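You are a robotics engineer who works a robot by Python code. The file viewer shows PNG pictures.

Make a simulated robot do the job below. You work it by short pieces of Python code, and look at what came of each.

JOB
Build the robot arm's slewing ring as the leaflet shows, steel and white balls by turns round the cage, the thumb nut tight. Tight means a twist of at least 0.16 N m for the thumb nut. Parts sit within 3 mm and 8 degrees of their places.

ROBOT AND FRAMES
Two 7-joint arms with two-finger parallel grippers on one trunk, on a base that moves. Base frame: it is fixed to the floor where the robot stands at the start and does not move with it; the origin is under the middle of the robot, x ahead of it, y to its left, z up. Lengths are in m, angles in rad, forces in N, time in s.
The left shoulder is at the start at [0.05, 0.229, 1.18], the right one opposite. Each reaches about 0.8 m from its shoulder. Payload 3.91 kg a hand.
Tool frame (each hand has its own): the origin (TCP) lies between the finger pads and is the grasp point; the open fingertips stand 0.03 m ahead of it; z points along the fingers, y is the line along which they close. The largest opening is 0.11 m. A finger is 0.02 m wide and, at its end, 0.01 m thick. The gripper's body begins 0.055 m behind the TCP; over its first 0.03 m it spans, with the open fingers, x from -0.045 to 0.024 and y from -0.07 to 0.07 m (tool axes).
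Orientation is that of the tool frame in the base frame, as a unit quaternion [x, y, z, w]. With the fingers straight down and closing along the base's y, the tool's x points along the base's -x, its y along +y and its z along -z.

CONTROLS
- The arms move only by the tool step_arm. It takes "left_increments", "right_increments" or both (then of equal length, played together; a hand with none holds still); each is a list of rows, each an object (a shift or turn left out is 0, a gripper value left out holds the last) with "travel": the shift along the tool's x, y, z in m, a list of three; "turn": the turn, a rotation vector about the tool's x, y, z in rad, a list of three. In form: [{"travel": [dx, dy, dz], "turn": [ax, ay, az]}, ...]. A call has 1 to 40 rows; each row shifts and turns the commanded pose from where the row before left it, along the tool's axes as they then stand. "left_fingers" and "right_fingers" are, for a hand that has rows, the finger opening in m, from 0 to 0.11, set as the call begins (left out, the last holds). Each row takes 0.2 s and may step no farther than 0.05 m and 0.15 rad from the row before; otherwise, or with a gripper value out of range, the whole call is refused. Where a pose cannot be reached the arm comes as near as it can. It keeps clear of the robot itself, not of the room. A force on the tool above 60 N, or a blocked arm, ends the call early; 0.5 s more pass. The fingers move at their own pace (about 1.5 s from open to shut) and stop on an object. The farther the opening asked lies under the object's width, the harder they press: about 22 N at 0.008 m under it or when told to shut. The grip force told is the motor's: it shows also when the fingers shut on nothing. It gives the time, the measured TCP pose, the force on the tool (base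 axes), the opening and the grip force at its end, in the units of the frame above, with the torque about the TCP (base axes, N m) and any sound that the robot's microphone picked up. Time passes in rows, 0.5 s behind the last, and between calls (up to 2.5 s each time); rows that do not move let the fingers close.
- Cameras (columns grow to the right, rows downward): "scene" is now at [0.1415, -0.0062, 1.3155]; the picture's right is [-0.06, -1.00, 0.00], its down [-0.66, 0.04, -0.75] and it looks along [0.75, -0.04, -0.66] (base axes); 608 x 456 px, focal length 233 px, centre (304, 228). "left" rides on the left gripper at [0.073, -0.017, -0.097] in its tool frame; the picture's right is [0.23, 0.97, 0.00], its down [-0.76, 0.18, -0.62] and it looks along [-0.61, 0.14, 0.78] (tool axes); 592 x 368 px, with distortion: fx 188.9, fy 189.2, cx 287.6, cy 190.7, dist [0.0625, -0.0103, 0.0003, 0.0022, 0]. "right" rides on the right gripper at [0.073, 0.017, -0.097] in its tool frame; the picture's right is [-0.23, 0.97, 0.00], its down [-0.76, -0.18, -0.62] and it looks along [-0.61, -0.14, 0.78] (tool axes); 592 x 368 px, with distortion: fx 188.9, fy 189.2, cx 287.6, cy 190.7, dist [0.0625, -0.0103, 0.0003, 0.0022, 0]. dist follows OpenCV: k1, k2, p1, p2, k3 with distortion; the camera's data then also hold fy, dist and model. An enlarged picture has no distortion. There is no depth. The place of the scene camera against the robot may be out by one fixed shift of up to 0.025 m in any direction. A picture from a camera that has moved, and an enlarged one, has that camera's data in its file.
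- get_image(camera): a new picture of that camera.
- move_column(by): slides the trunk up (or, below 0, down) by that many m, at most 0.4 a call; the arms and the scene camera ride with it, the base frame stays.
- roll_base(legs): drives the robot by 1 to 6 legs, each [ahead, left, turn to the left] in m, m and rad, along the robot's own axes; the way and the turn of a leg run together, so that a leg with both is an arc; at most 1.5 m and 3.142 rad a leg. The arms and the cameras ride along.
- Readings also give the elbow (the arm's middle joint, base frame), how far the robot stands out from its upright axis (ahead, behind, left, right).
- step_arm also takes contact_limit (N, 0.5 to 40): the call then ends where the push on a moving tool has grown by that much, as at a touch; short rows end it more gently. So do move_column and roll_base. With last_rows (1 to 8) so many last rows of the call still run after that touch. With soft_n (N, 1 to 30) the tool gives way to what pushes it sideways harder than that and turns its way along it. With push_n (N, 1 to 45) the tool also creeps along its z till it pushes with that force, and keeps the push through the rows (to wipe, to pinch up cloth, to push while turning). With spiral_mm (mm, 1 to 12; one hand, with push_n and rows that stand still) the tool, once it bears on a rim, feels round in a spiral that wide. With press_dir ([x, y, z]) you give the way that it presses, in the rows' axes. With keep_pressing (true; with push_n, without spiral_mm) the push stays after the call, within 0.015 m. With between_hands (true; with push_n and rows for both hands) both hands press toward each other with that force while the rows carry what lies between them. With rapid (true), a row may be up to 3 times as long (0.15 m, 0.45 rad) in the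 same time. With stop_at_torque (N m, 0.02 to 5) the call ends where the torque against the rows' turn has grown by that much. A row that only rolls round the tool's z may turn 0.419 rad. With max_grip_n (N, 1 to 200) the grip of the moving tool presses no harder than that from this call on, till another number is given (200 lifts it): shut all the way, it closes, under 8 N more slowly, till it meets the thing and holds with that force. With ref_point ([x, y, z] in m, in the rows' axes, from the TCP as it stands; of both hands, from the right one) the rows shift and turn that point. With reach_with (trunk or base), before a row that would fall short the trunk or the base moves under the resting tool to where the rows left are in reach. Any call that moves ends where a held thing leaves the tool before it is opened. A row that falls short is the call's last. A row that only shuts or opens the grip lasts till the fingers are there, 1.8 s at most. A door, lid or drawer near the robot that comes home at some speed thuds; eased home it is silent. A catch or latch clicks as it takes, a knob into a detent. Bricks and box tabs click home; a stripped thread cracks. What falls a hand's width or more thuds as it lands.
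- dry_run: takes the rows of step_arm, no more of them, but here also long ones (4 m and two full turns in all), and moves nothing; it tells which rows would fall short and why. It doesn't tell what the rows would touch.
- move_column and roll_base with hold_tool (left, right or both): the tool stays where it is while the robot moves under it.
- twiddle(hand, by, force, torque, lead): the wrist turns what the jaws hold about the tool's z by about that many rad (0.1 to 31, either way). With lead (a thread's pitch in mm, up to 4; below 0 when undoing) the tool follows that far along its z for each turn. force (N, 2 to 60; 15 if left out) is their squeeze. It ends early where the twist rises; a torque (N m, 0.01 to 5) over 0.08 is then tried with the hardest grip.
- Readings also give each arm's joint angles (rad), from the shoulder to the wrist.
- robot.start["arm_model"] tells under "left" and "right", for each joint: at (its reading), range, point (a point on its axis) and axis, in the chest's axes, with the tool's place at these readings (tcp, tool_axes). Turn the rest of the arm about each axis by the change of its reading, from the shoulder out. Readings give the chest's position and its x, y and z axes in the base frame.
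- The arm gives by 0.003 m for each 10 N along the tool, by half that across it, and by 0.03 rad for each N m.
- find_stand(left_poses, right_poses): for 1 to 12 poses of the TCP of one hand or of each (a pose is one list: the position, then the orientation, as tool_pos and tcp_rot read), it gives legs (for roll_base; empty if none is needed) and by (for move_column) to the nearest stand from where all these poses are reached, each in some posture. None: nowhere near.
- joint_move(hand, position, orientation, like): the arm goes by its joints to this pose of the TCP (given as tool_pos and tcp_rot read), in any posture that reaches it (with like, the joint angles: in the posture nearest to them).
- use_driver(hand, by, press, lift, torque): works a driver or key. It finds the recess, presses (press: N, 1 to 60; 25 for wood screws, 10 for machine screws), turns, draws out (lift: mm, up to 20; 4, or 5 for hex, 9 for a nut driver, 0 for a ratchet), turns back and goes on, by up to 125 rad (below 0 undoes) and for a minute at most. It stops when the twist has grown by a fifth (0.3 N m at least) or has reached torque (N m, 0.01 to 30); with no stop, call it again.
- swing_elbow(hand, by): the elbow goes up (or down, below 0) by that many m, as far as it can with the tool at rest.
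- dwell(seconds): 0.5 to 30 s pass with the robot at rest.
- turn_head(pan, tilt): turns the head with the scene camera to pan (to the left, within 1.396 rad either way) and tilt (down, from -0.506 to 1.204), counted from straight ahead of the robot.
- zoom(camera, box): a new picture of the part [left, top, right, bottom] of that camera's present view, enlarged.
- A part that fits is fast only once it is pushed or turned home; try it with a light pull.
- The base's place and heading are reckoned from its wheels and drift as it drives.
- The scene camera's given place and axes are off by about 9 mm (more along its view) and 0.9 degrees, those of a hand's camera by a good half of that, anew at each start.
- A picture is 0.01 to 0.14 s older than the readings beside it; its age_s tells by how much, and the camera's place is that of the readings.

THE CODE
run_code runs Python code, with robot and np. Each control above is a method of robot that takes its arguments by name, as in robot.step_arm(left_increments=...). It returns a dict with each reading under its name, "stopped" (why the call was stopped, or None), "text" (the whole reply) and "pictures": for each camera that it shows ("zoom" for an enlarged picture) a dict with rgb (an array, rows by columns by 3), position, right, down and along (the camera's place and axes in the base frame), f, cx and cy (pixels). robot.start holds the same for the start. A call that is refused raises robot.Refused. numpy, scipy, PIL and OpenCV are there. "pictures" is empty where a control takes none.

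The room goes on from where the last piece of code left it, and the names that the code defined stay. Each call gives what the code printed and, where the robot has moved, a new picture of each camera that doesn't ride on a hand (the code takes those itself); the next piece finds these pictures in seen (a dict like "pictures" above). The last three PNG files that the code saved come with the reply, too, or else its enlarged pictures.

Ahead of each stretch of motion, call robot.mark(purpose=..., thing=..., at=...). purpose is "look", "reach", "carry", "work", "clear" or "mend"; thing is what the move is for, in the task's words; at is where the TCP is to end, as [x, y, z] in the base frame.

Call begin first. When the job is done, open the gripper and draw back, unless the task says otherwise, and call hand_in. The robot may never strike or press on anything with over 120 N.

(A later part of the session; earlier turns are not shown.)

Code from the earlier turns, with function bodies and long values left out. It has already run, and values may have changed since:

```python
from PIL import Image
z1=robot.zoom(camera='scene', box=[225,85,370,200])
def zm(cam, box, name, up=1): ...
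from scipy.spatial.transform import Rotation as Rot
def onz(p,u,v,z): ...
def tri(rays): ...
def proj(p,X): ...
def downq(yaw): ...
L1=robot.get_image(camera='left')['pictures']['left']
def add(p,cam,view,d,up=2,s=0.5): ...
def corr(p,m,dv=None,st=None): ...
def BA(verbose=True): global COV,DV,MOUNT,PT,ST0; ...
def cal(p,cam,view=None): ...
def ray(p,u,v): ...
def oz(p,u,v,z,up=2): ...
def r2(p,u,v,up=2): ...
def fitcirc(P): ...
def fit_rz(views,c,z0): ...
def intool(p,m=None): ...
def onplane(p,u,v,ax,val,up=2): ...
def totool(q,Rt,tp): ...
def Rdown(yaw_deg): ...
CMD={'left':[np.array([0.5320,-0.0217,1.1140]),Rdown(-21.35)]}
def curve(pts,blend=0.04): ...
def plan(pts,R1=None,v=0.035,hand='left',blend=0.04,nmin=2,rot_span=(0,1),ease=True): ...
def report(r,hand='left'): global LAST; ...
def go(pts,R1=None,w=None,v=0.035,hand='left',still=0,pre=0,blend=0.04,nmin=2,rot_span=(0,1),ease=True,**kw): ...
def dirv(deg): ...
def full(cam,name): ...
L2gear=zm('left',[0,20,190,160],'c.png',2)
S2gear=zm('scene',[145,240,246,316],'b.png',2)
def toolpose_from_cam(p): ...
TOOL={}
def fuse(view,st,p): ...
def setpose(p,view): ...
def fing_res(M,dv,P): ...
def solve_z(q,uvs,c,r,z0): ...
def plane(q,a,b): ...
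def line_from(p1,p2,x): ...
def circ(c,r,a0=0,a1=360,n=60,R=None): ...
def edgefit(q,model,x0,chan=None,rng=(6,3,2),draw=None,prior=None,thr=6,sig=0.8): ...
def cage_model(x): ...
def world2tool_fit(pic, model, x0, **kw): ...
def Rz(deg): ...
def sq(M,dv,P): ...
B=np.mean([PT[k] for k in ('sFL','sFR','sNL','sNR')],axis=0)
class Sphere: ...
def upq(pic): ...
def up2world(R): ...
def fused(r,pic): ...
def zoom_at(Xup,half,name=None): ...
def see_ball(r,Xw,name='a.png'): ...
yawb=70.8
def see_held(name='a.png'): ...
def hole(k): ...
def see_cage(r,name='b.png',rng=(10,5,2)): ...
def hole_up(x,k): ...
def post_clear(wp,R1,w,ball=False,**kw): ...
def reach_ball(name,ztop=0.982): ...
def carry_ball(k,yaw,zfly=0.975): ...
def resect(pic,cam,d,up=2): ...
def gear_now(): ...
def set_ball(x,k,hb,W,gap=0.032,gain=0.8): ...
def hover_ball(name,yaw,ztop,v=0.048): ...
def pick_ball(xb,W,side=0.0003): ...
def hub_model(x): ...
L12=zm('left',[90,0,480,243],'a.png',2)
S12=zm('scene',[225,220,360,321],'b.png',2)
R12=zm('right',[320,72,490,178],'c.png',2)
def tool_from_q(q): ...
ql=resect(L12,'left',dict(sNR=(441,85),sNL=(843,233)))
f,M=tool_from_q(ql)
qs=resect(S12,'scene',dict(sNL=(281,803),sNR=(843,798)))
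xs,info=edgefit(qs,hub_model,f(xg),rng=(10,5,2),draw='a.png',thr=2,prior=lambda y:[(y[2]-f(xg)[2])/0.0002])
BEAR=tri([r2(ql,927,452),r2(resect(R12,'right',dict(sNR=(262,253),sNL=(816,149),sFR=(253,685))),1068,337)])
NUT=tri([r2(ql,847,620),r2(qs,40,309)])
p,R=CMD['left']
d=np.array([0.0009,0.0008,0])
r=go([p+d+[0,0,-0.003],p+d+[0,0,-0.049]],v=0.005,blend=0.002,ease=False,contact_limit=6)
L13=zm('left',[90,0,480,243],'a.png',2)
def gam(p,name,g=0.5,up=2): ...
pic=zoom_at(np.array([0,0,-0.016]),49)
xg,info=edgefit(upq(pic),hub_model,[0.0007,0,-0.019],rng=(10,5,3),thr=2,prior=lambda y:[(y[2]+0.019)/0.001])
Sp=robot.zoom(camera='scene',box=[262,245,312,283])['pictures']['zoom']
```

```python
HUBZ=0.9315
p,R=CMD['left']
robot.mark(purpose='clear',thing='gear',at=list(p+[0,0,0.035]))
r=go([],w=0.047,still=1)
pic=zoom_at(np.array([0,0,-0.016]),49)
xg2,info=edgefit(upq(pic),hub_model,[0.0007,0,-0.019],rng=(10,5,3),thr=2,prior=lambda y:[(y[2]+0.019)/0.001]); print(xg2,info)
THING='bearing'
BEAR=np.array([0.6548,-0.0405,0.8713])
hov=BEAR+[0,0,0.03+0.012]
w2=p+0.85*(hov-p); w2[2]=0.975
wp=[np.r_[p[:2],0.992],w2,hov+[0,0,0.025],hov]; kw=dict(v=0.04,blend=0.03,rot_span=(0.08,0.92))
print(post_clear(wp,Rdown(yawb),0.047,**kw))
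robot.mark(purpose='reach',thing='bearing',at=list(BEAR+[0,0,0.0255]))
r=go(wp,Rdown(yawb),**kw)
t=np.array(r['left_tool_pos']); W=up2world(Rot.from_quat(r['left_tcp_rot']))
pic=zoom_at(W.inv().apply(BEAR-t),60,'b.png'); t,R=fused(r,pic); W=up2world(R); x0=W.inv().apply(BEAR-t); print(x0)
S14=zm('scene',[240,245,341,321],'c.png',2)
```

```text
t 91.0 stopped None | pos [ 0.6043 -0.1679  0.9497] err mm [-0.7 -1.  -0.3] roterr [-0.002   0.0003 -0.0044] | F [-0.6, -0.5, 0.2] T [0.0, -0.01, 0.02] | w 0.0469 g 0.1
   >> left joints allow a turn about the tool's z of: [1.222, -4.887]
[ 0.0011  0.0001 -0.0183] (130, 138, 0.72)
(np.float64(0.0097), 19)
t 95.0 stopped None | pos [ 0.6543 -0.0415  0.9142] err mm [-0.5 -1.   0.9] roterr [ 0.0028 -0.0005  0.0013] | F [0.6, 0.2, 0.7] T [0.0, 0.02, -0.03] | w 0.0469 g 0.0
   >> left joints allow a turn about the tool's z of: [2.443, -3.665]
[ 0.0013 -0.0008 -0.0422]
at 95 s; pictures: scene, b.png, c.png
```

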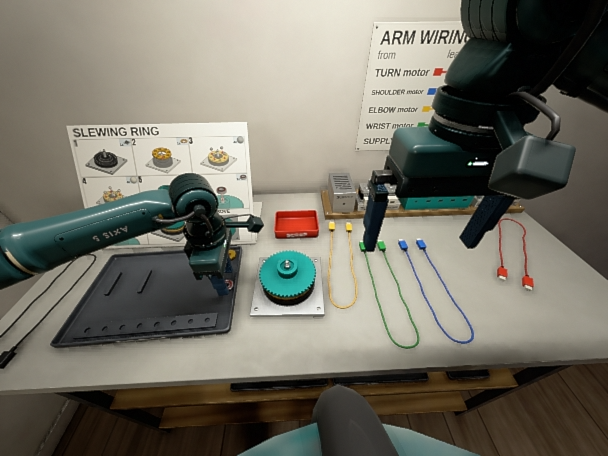

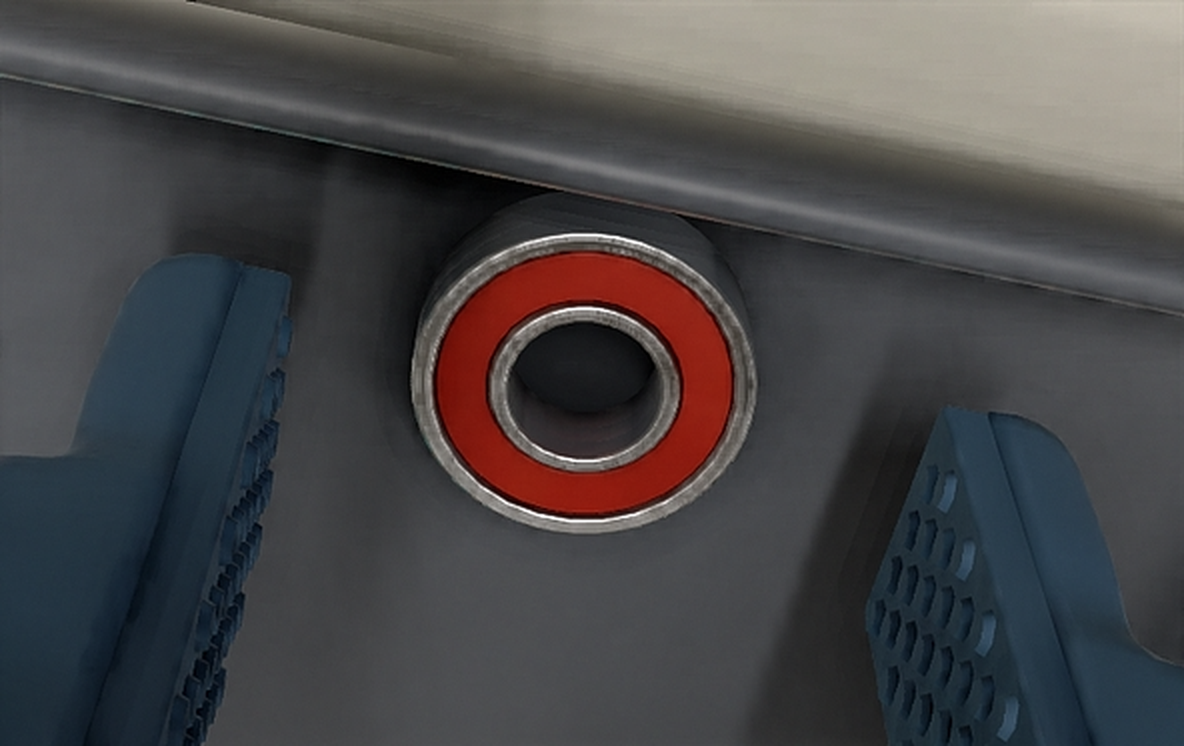

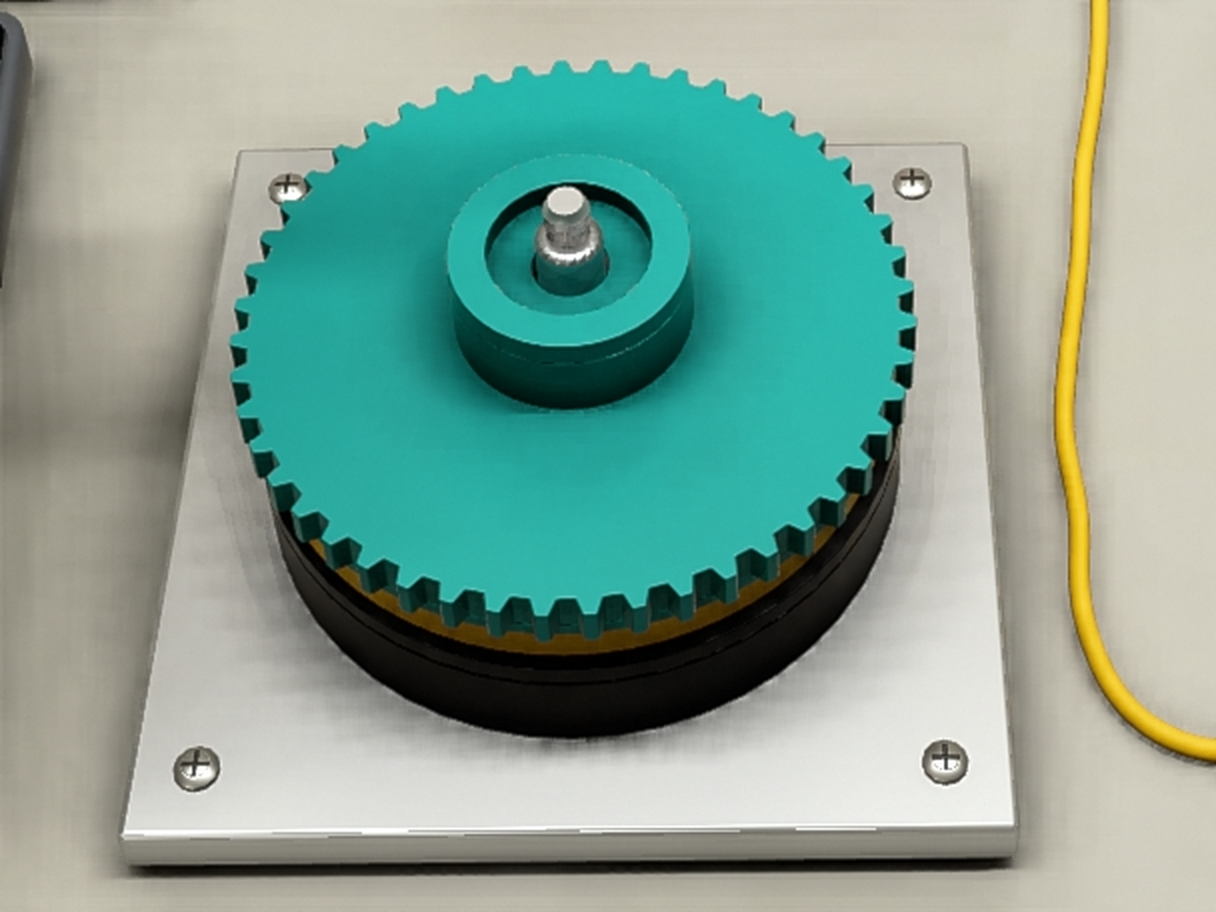

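```python
q=upq(pic)
for nme,uvs in dict(outer=[(411,378),(757,385),(585,533),(460,490),(700,490),(470,272),(700,272),(585,233)],redo=[(437,380),(734,385),(585,251),(585,515)],redi=[(487,385),(683,388),(585,301),(585,474)],bore=[(508,385),(662,388),(585,323),(585,458)]).items():
    print(nme,fitcirc([oz(q,u,v,x0[2]) for u,v in uvs]))
def ring_model(rs):
    def m(x):
        P=[];N=[];S=[]; R=Rot.from_rotvec([x[3],x[4],0]) if len(x)>3 else None
        for r_,s in rs:
            p,e=circ(x[:3],r_,n=48,R=R); P.append(p);N.append(e);S+=[s]*48
        return np.vstack(P),np.vstack(N),np.array(S)
    return m
print('wall',[oz(q,u,v,x0[2]+0.004) for u,v in [(300,137),(900,258)]])
qs=resect(S14,'scene',dict(sNL=(196,768),sNR=(945,762),sFR=(912,184),tip=(566,200)))
xs,info=edgefit(qs,hub_model,[*B[:2],0.9315],rng=(8,4,2),thr=2,prior=lambda y:[(y[0]-B[0])/0.0003,(y[1]-B[1])/0.0003]); print('hub',xs,info)
```

```text
outer (array([ 0.002 , -0.0007]), np.float64(0.013850838298152663), np.float64(0.0001797357701431228))
redo (array([ 0.0018, -0.0006]), np.float64(0.012064036600301573), np.float64(4.149434219722731e-05))
redi (array([ 0.0019, -0.0006]), np.float64(0.007945167440256234), np.float64(3.233818583099017e-06))
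bore (array([ 0.002 , -0.0006]), np.float64(0.006235198088111139), np.float64(2.119477837731086e-05))
wall [array([-0.0161, -0.0253, -0.0382]), array([-0.0165,  0.0197, -0.0382])]
resect [-0.0011 -0.0001  0.0008 -0.0004  0.0004 -0.0003] 0.9
hub [ 0.6036 -0.1676  0.9327] (131, 138, 0.25)
at 95 s; pictures: none, as the robot has not moved
```

```python
p,R=CMD['left']; d=W.apply([0.0017,-0.0005,0])+[0,0,-0.0168]
r=go([p+d*[1,1,0.4],p+d],w=0.037,v=0.009,blend=0.005)
r=go([],w=0.016,still=1)
bear_model=ring_model([(0.01212,-1),(0.00798,1)])
def see_bear(x0,name='a.png'):
    pic=zoom_at(np.array(x0),49)
    x,info=edgefit(upq(pic),bear_model,np.r_[x0,0,0],chan=[1,-.5,-.5],rng=(20,8,3),draw=name,thr=2,prior=lambda y:[(y[2]-x0[2])/0.001,y[3]/0.02,y[4]/0.02]); print('bearing',x,info); return x,pic
xbe,pic=see_bear([0,0,-0.0255])
```

```text
t 95.9 stopped None | pos [ 0.6554 -0.0404  0.8963] err mm [-0.4 -1.3 -0.2] roterr [0.0044 0.0007 0.0013] | F [-0.5, 1.1, -0.1] T [0.02, 0.0, 0.0] | w 0.0365 g 0.0
   >> left joints allow a turn about the tool's z of: [2.443, -3.665]
t 96.7 stopped None | pos [ 0.6553 -0.0406  0.8962] err mm [-0.5 -1.5 -0.3] roterr [0.0044 0.0007 0.0013] | F [0.3, -1.5, -0.3] T [-0.02, 0.0, -0.02] | w 0.027 g 22.3
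   >> left joints allow a turn about the tool's z of: [2.443, -3.665]
bearing [ 0.0004  0.0002 -0.026  -0.0031 -0.0019] (96, 96, 0.27)
at 97 s; pictures: scene, a.png
```

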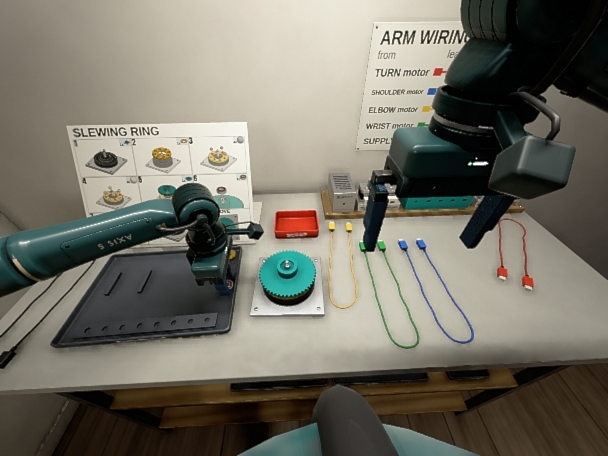

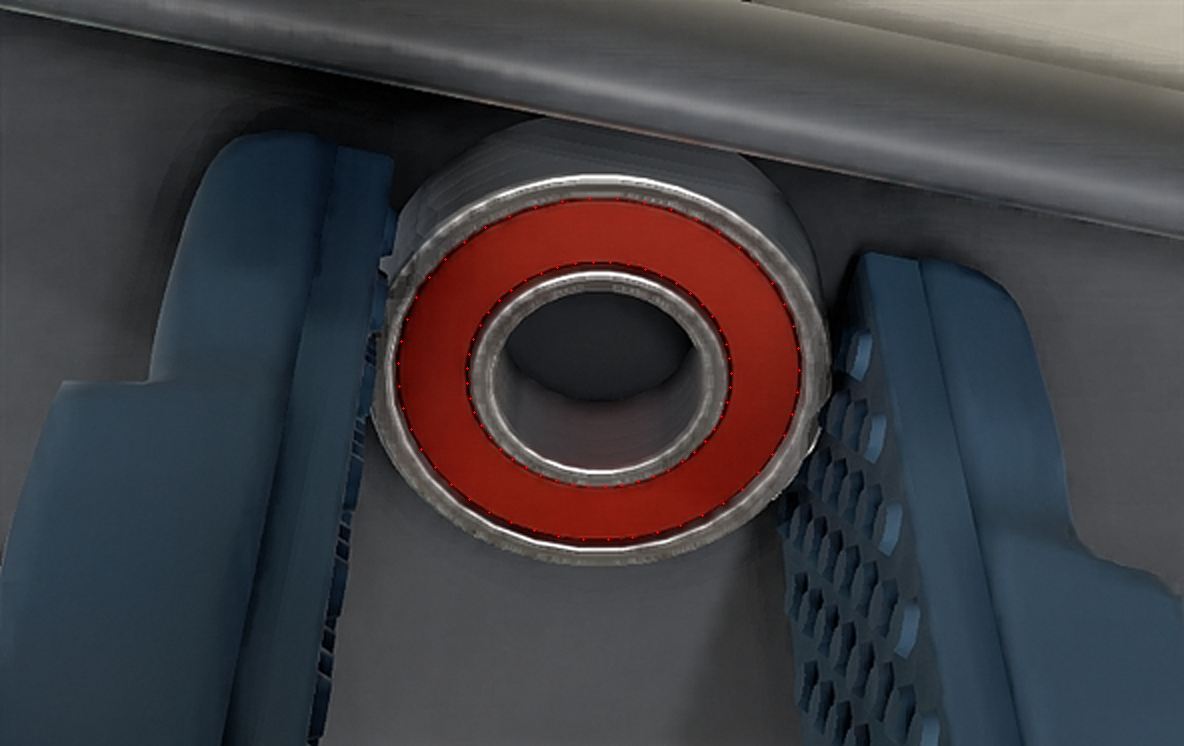

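```python
p,R=CMD['left']; hov=np.array([0.6048,-0.1679,0.983])-Rz(yawb).apply([0.0004,0.0002,0])
w1=p+0.12*(hov-p); w1[2]=0.97; w2=p+0.7*(hov-p); w2[2]=0.998
robot.mark(purpose='carry',thing='bearing',at=[hov[0],hov[1],0.9625])
r=go([p+[0,0,0.02],w1,w2,hov],v=0.035,blend=0.04)
xbe,pic=see_bear([0,0,-0.026],'a.png')
def see_hub(r,name='b.png',half=62):
    t=np.array(r['left_tool_pos']); W=up2world(Rot.from_quat(r['left_tcp_rot'])); H=np.array([0.6046,-0.168,0.932])
    pic=zoom_at(W.inv().apply(H-t),half); t,R=fused(r,pic); W=up2world(R); x0=W.inv().apply(H-t); gam(pic,name,0.6)
    return pic,x0,t,W
pic,x0,t,W=see_hub(r); print(x0,t)
L15=zm('left',[90,0,480,243],'c.png',2); fuse(15,r,L15); setpose(L15,15)
```

```text
t 99.4 stopped None | pos [ 0.604  -0.1678  0.9838] err mm [-0.9  0.5  0.8] roterr [ 0.0028 -0.0005  0.0013] | F [-0.2, 0.6, -0.3] T [-0.02, -0.02, 0.02] | w 0.027 g 21.7
   >> left joints allow a turn about the tool's z of: [2.793, -3.316]
bearing [ 0.0006  0.0003 -0.0264 -0.0074 -0.0077] (96, 96, 0.33)
[ 0.0002 -0.0012 -0.0511] [ 0.6034 -0.168   0.9831]
fuse diff [-1.1 -0.3 -1.4] [ 0.0019  0.0013 -0.0004]
at 99 s; pictures: scene, a.png, b.png, c.png
```

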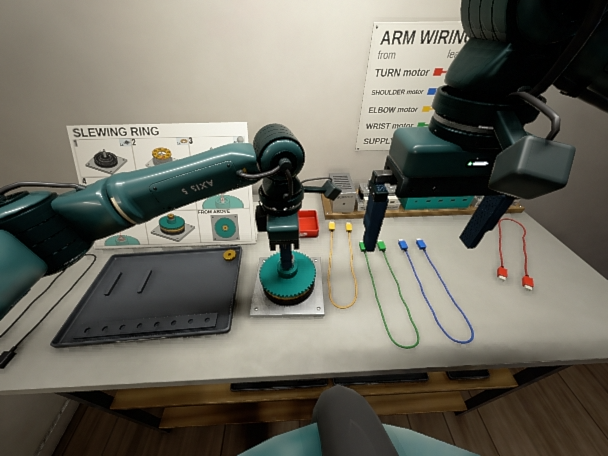

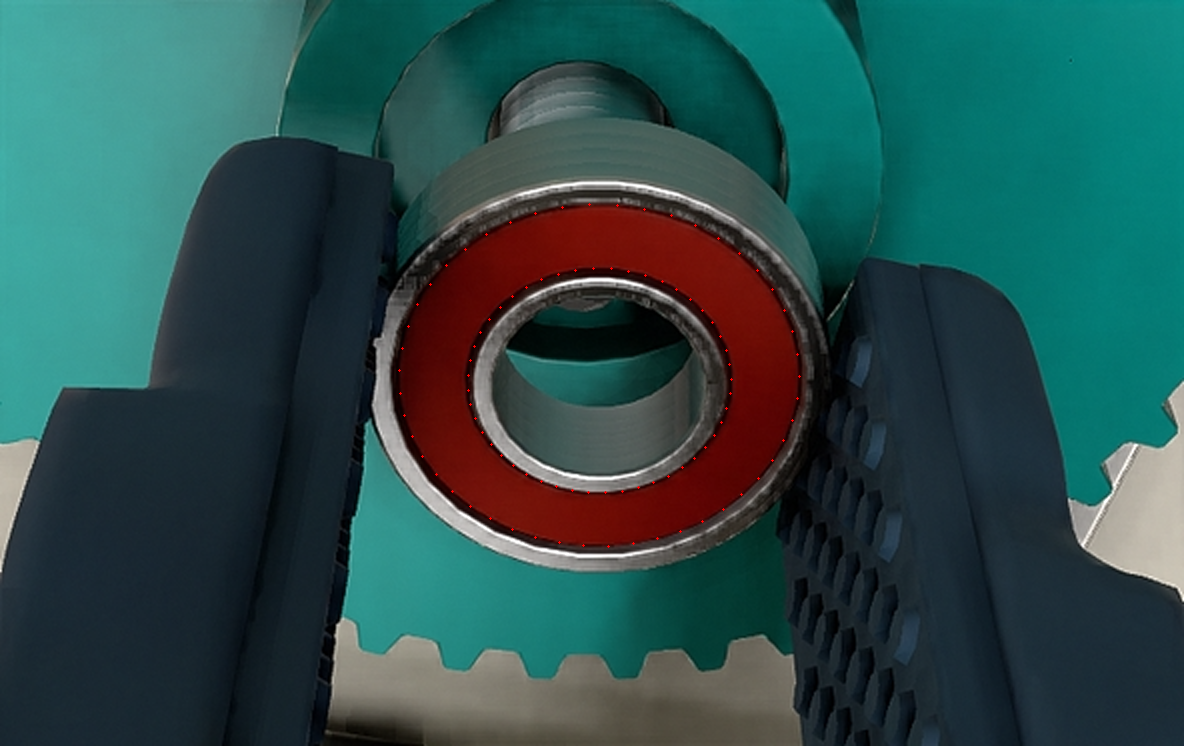

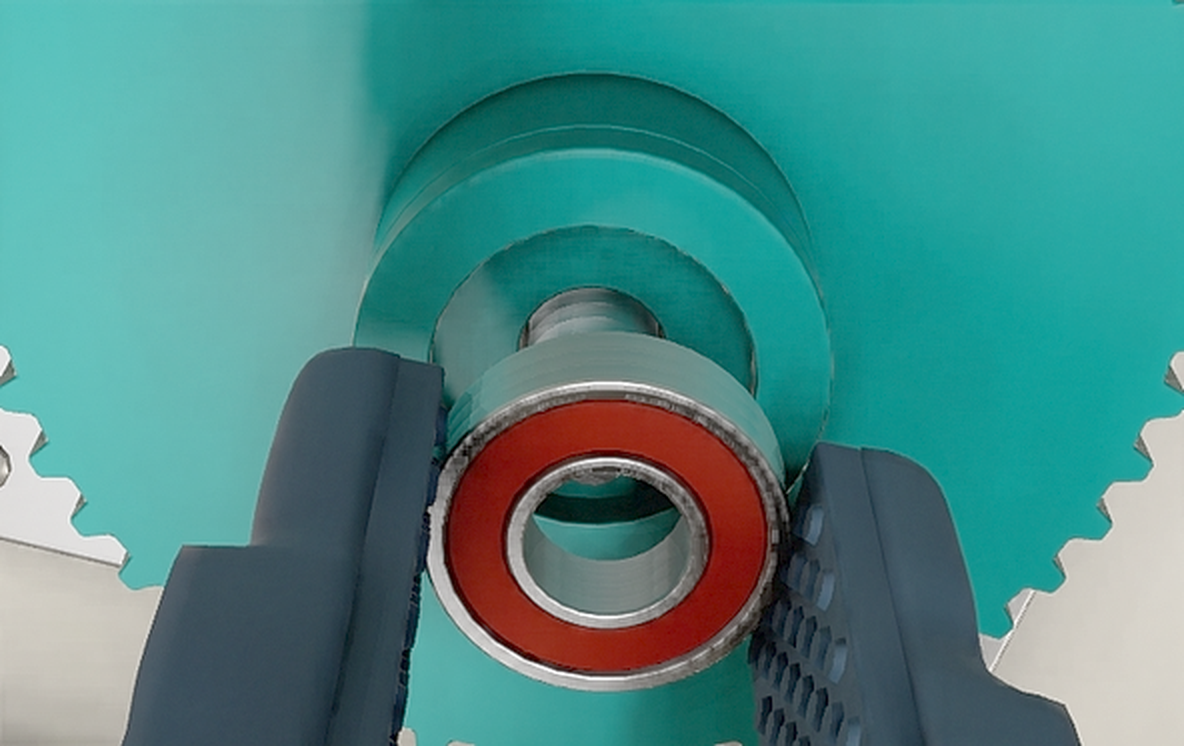

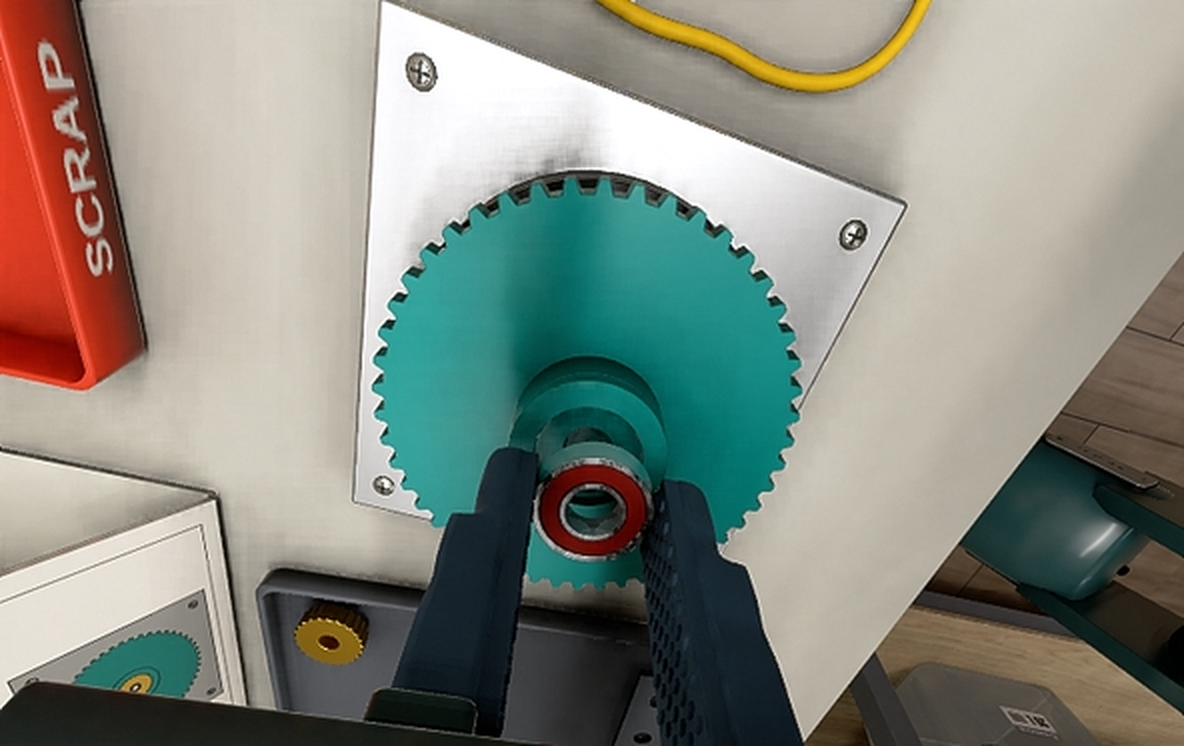

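```python
xh,info=edgefit(upq(pic),hub_model,x0,rng=(10,5,2),thr=2,prior=lambda y:[(y[2]-x0[2])/0.0005]); print('hub',xh,info)
ql=resect(L15,'left',dict(sFR=(421,72),sNR=(853,234),sFL=(384,485)))
f,M=tool_from_q(ql); print('bearing',f(xbe[:3]),'hub',f(xh),'post',B,'tilt',M[:,2])
q=upq(pic); print('bearing bottom z',solve_z(q,[(600,331),(520,349),(690,352)],xbe,0.014,-0.034), solve_z(q,[(605,559)],xbe,0.00625,-0.034), 'top',solve_z(q,[(610,690),(480,640),(740,640)],xbe,0.014,-0.026))
print('nut',oz(ql,328,643,0.8785))
```

```text
hub [ 0.0003 -0.0012 -0.0511] (88, 138, 0.44)
resect [ 0.0001  0.0002 -0.0015 -0.0002 -0.      0.0003] 0.8
bearing [ 0.6033 -0.1672  0.957 ] hub [ 0.6045 -0.1679  0.9323] post [ 0.6046 -0.168   0.8725] tilt [ 0.0004 -0.0039  1.    ]
bearing bottom z -0.033819857051063336 -0.03385482562855019 top -0.02655876865155188
nut [ 0.7369 -0.0622  0.8785]
at 99 s; pictures: none, as the robot has not moved
```

```python
p,R=CMD['left']; d=np.array([0.0011,-0.0006,0])
r=go([p+d+[0,0,-0.003],p+d+[0,0,-0.0215]],v=0.003,blend=0.002,ease=False,contact_limit=5)
xbe,pic=see_bear([0,0,-0.026],'a.png')
pic,x0,t,W=see_hub(r,half=55); print(x0,t)
xh,info=edgefit(upq(pic),ring_model([(0.0208,0)]),x0,rng=(10,5,2),thr=2,prior=lambda y:[(y[2]-x0[2])/0.001]); print('hub',xh,info)
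S16=zm('scene',[240,245,341,321],'c.png',2)
```

```text
t 101.3 stopped None | pos [ 0.6049 -0.1673  0.9636] err mm [-1.1  1.6  2.1] roterr [ 0.0028 -0.0005  0.0013] | F [0.0, 2.1, 4.0] T [-0.01, 0.05, 0.0] | w 0.027 g 21.5
   >> left joints allow a turn about the tool's z of: [2.793, -3.316]
bearing [ 0.0008  0.0003 -0.0265 -0.0023  0.0246] (96, 96, 0.28)
[-0.0005  0.0001 -0.0311] [ 0.6049 -0.1676  0.9631]
hub [-0.     -0.     -0.0318] (33, 48, 0.25)
at 101 s; pictures: scene, a.png, b.png, c.png
```

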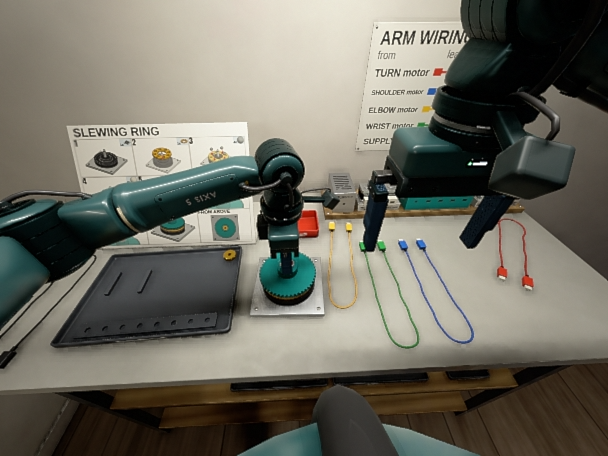

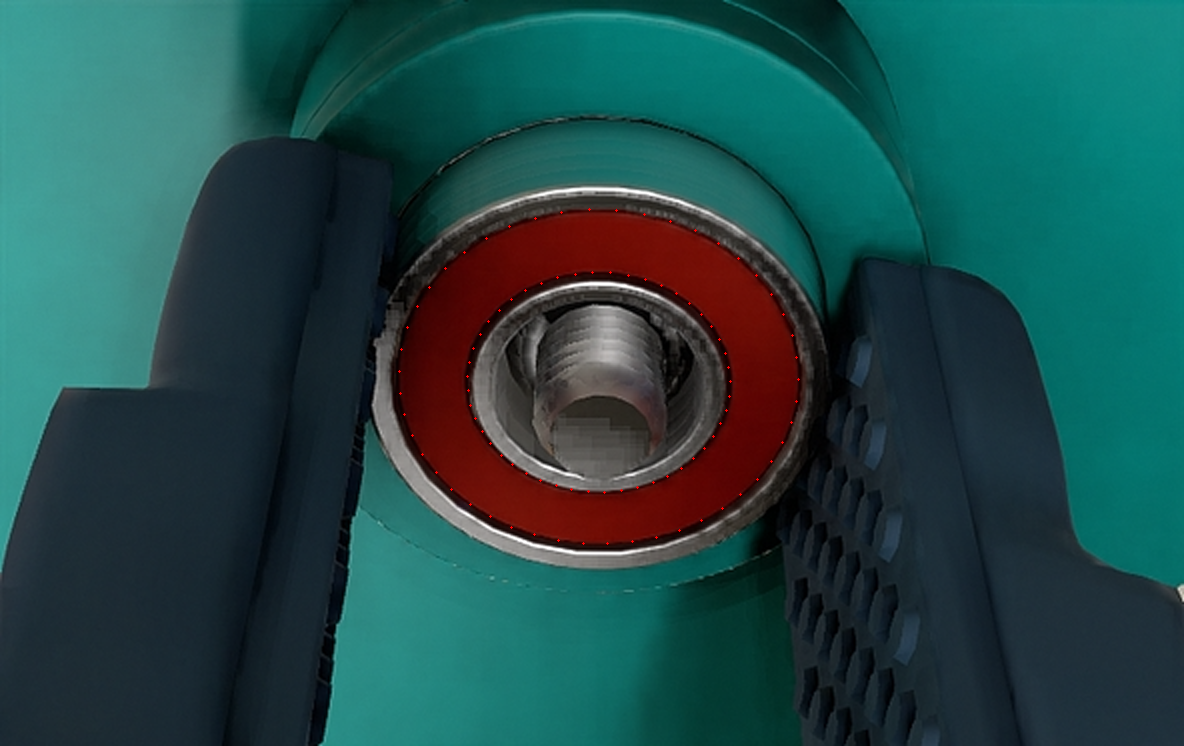

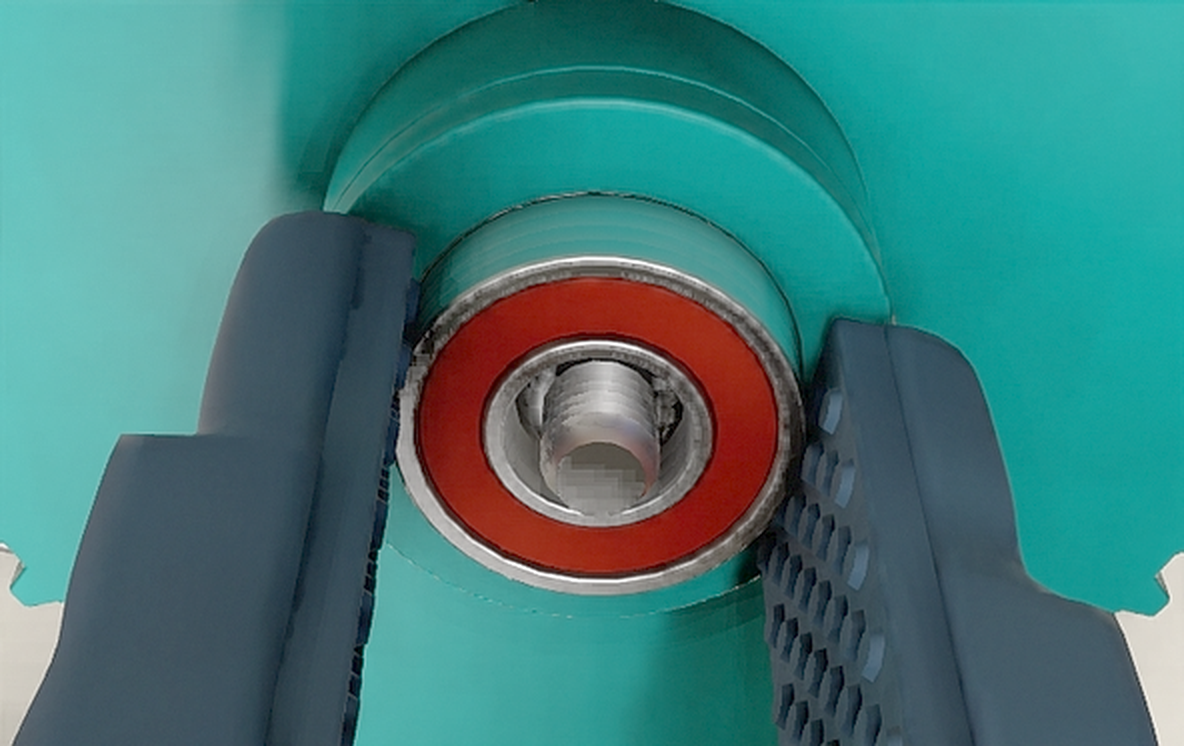

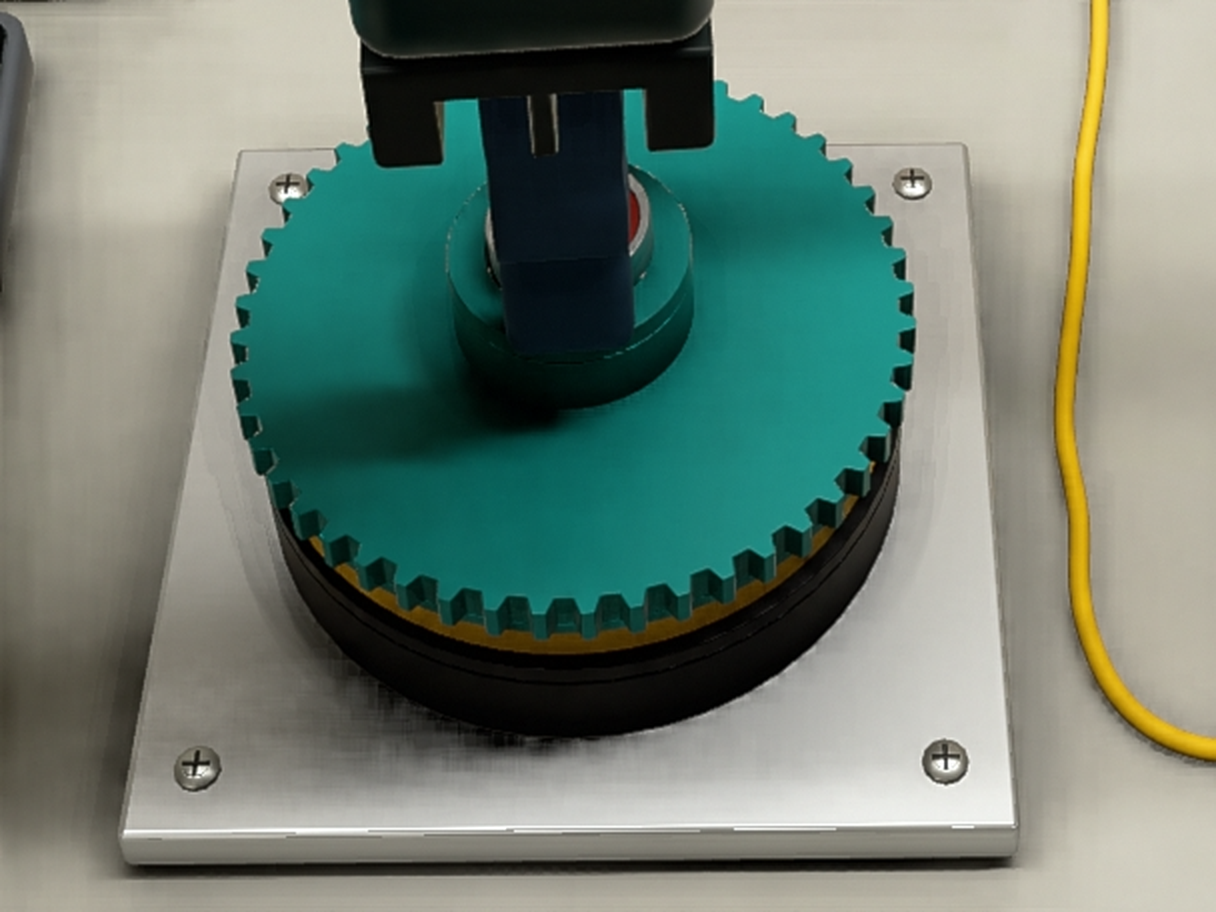

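```python
p,R=CMD['left']
r=go([p+[0.0001,0.0008,-0.001]],v=0.001,ease=False,contact_limit=8,still=2)
xbe,pic=see_bear([0,0,-0.026],None)
pic,x0,t,W=see_hub(r,half=55); print(x0,t)
xh,info=edgefit(upq(pic),ring_model([(0.0208,0)]),x0,rng=(10,5,2),thr=2,prior=lambda y:[(y[2]-x0[2])/0.001]); print('hub',xh,info)
robot.mark(purpose='clear',thing='bearing',at=list(p+[0,0,0.025]))
r=go([],w=0.036,still=1)
xbe,pic=see_bear([0,0,-0.0275],'a.png')
pic,x0,t,W=see_hub(r,'c.png',half=55); print(x0,t)
xh,info=edgefit(upq(pic),ring_model([(0.0208,0)]),x0,rng=(10,5,2),thr=2,prior=lambda y:[(y[2]-x0[2])/0.001]); print('hub',xh,info)
```

```text
t 102.5 stopped None | pos [ 0.6053 -0.1678  0.9617] err mm [-0.8  0.3  1.2] roterr [ 0.0023 -0.0033  0.0013] | F [0.3, 2.3, 3.5] T [0.01, -0.01, -0.01] | w 0.0269 g 21.8
   >> left joints allow a turn about the tool's z of: [2.793, -3.316]
bearing [ 0.001   0.0002 -0.0262  0.0129  0.1425] (96, 96, 0.31)
[-0.0012 -0.0001 -0.0295] [ 0.6049 -0.167   0.9615]
hub [-0.0005  0.0001 -0.0302] (30, 48, 0.23)
t 104.0 stopped None | pos [ 0.6071 -0.1686  0.9615] err mm [ 1.  -0.5  1. ] roterr [ 0.0028 -0.0005  0.0013] | F [-0.1, -0.7, 0.1] T [0.03, -0.02, -0.02] | w 0.0356 g 0.0
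   >> left joints allow a turn about the tool's z of: [2.793, -3.316]
bearing [ 0.0008  0.0013 -0.0297 -0.0012 -0.0062] (89, 96, 0.39)
[-0.0003  0.0016 -0.0299] [ 0.6062 -0.1684  0.9619]
hub [-0.0007  0.0011 -0.0304] (40, 48, 0.24)
at 104 s; pictures: scene, b.png, a.png, c.png
```

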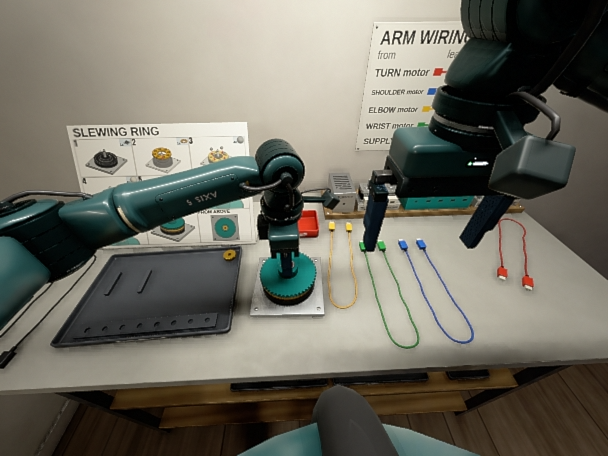

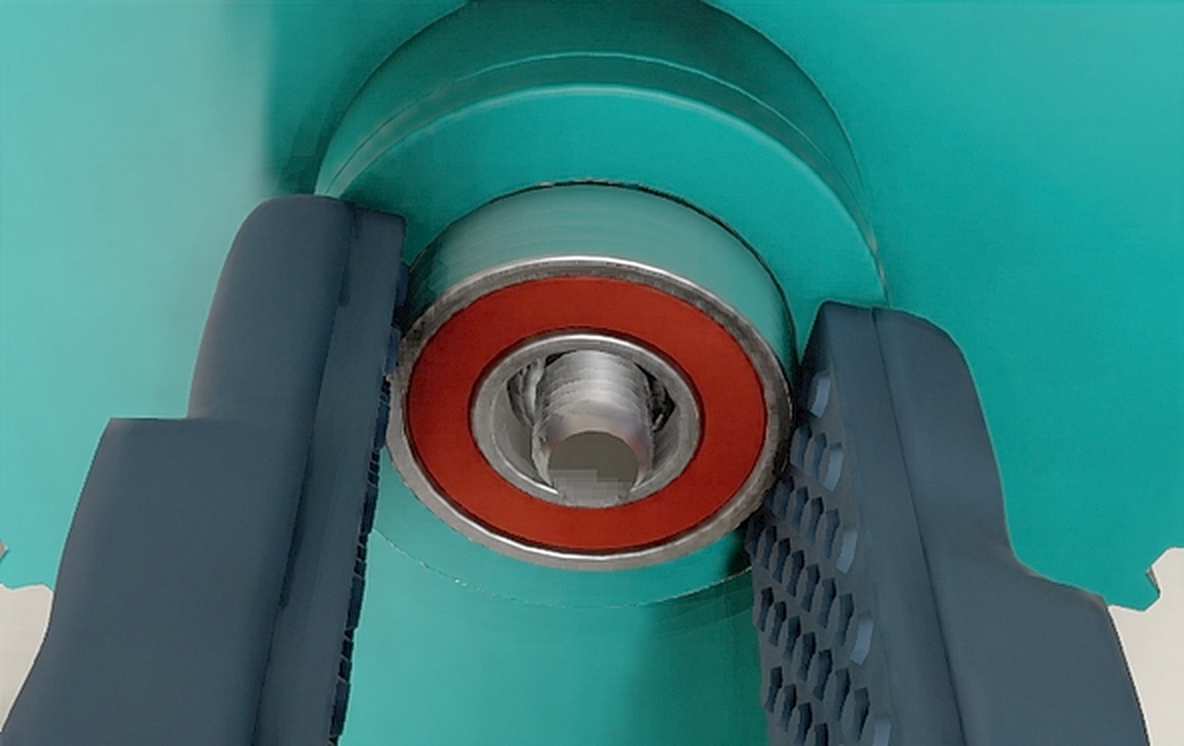

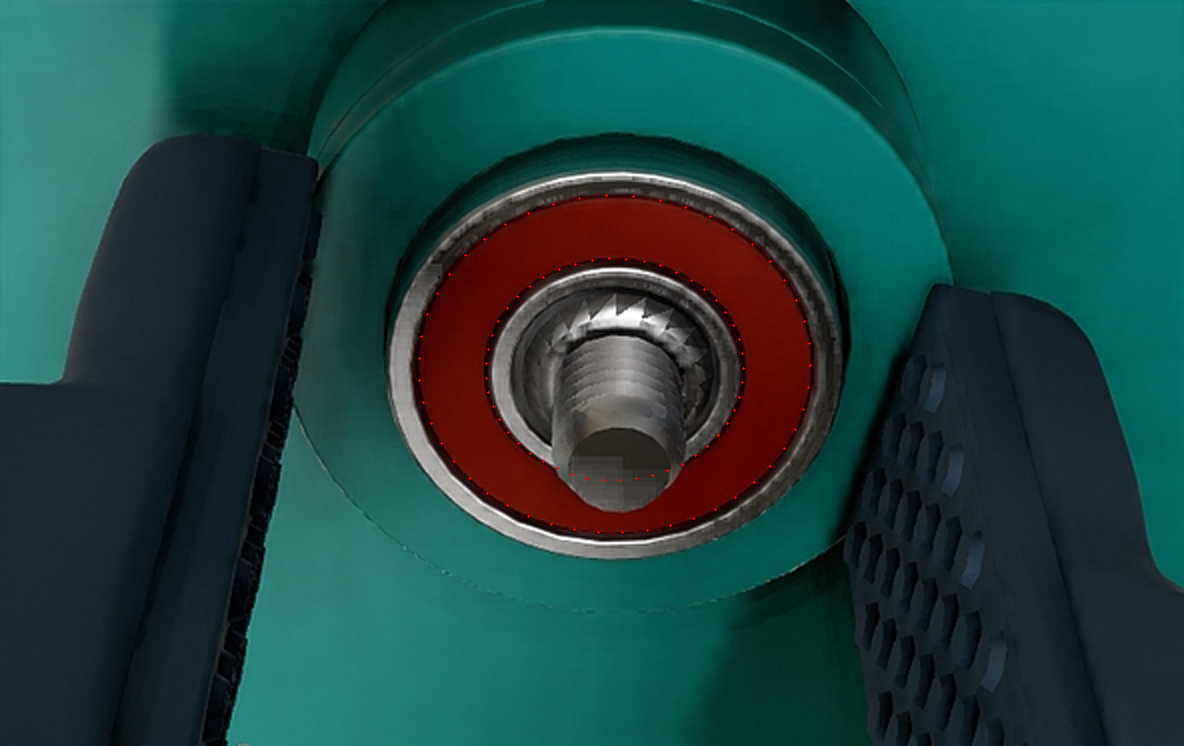

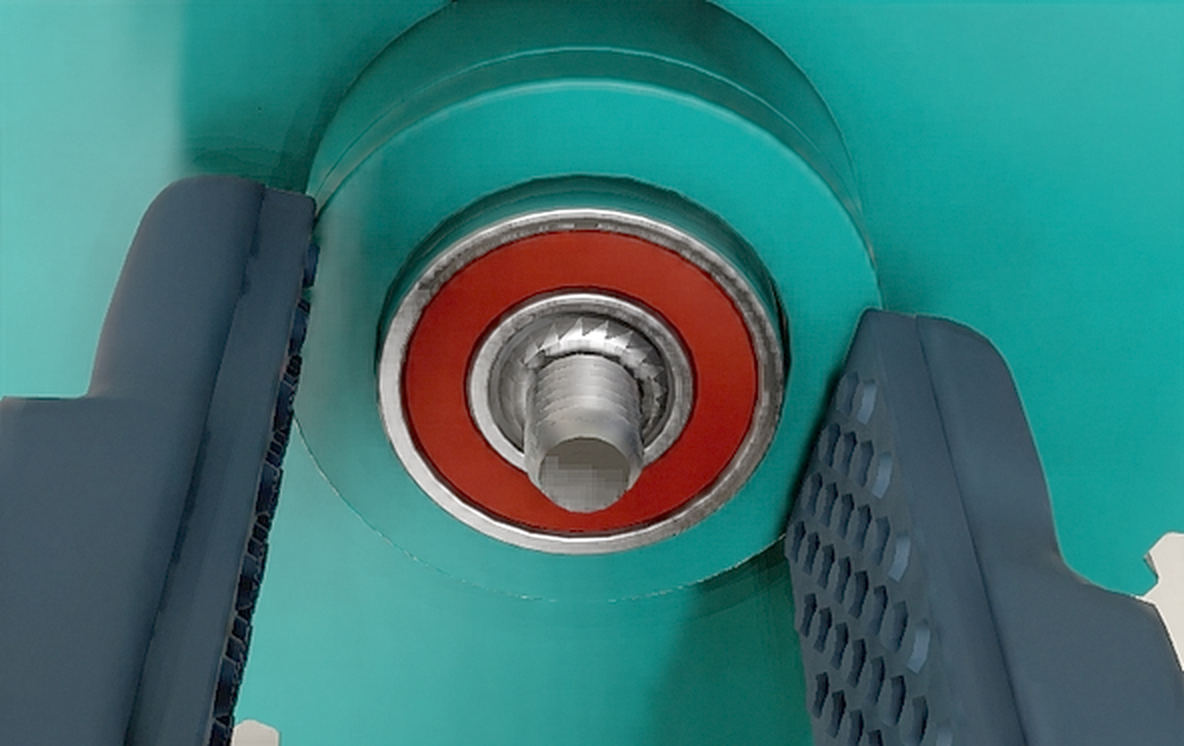

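```python
Sn=robot.zoom(camera='scene',box=[195,232,296,308])['pictures']['zoom']; gam(Sn,'a.png',0.7)
qs=cal(S2gear,'scene',2); N0=PT['nut']
for nme,uv in [('far ridge',(900,106)),('far ridge',(1100,94)),('right ridge',(1148,150)),('right ridge',(1125,350))]:
    X=oz(qs,*uv,0.875)-N0; print(nme,(X@dirv(-19.2)).round(4),(X@dirv(70.8)).round(4))
q2=cal(L2gear,'left',2)
print('r top',fitcirc([oz(qs,u,v,N0[2]) for u,v in [(944,203),(1030,133),(1092,172),(1000,243),(970,155),(1060,222)]]))
print('bottom z',solve_z(qs,[(1010,274),(1065,255),(1099,205)],N0,0.0150,0.866), solve_z(q2,[(215,595),(165,515),(100,475)],N0,0.015,0.866))
print('hole',fitcirc([oz(qs,u,v,N0[2]) for u,v in [(995,190),(1040,184),(1020,170),(1015,204)]]))
```

```text
far ridge 0.0284 0.0301
far ridge 0.0283 -0.0121
right ridge 0.0112 -0.0244
right ridge -0.0416 -0.0264
r top (array([ 0.7368, -0.0624]), np.float64(0.014828102083465374), np.float64(0.0001737476992971113))
bottom z 0.8693795923598792 0.8691066795598028
hole (array([ 0.7366, -0.0623]), np.float64(0.0045881074135394094), np.float64(6.596806112260485e-05))
at 104 s; pictures: a.png
```

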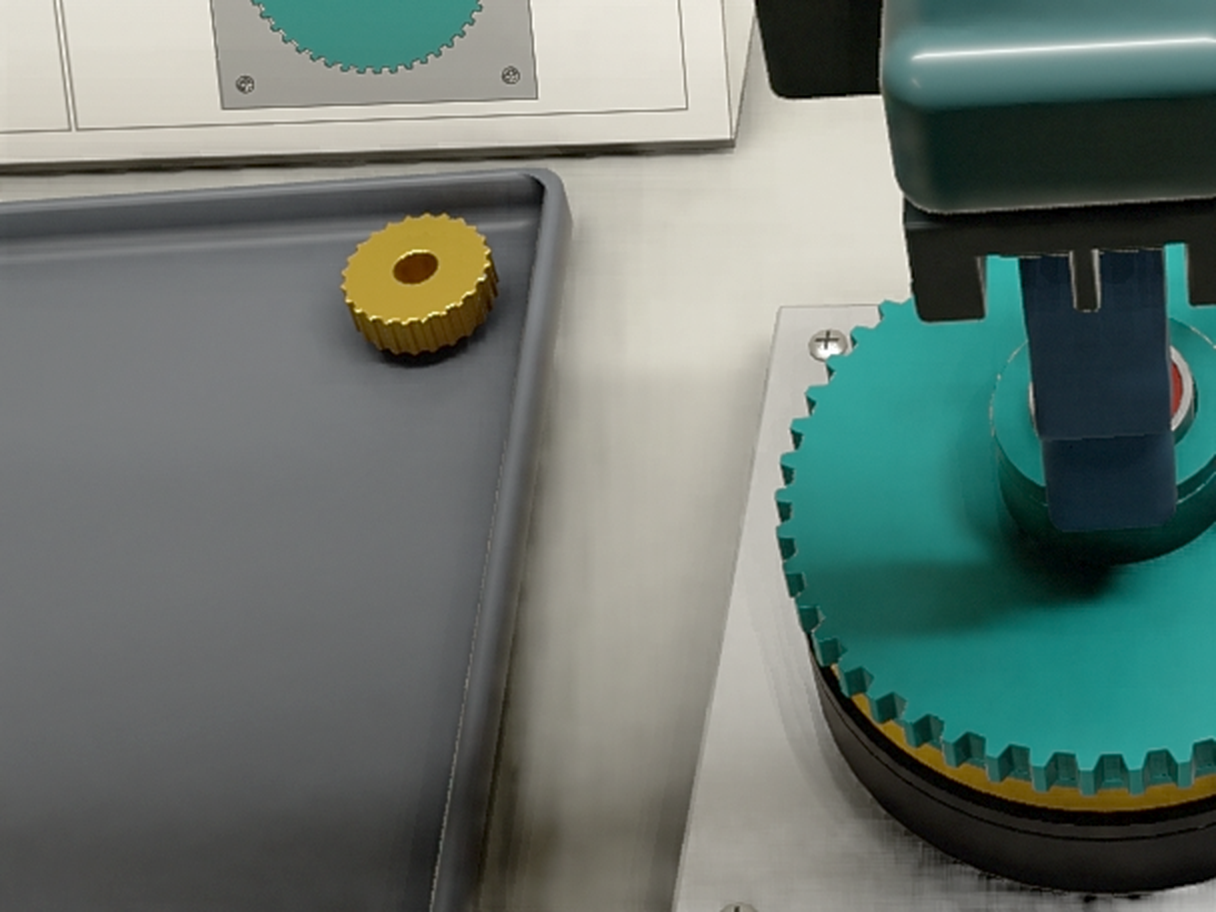

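```python
Z1=z1['pictures']['zoom']; q0=cal(Z1,'scene',0)
Sl=zm('scene',[55,105,275,270],'a.png',2); ql_=cal(Sl,'scene')
pic=zoom_at(np.array([0,0.001,-0.022]),49); 
Image.fromarray(pic['rgb']).crop((236,130,376,280)).resize((980,1050),Image.LANCZOS).save('b.png'); PTH=pic
```

```text
at 104 s; pictures: a.png, b.png
```

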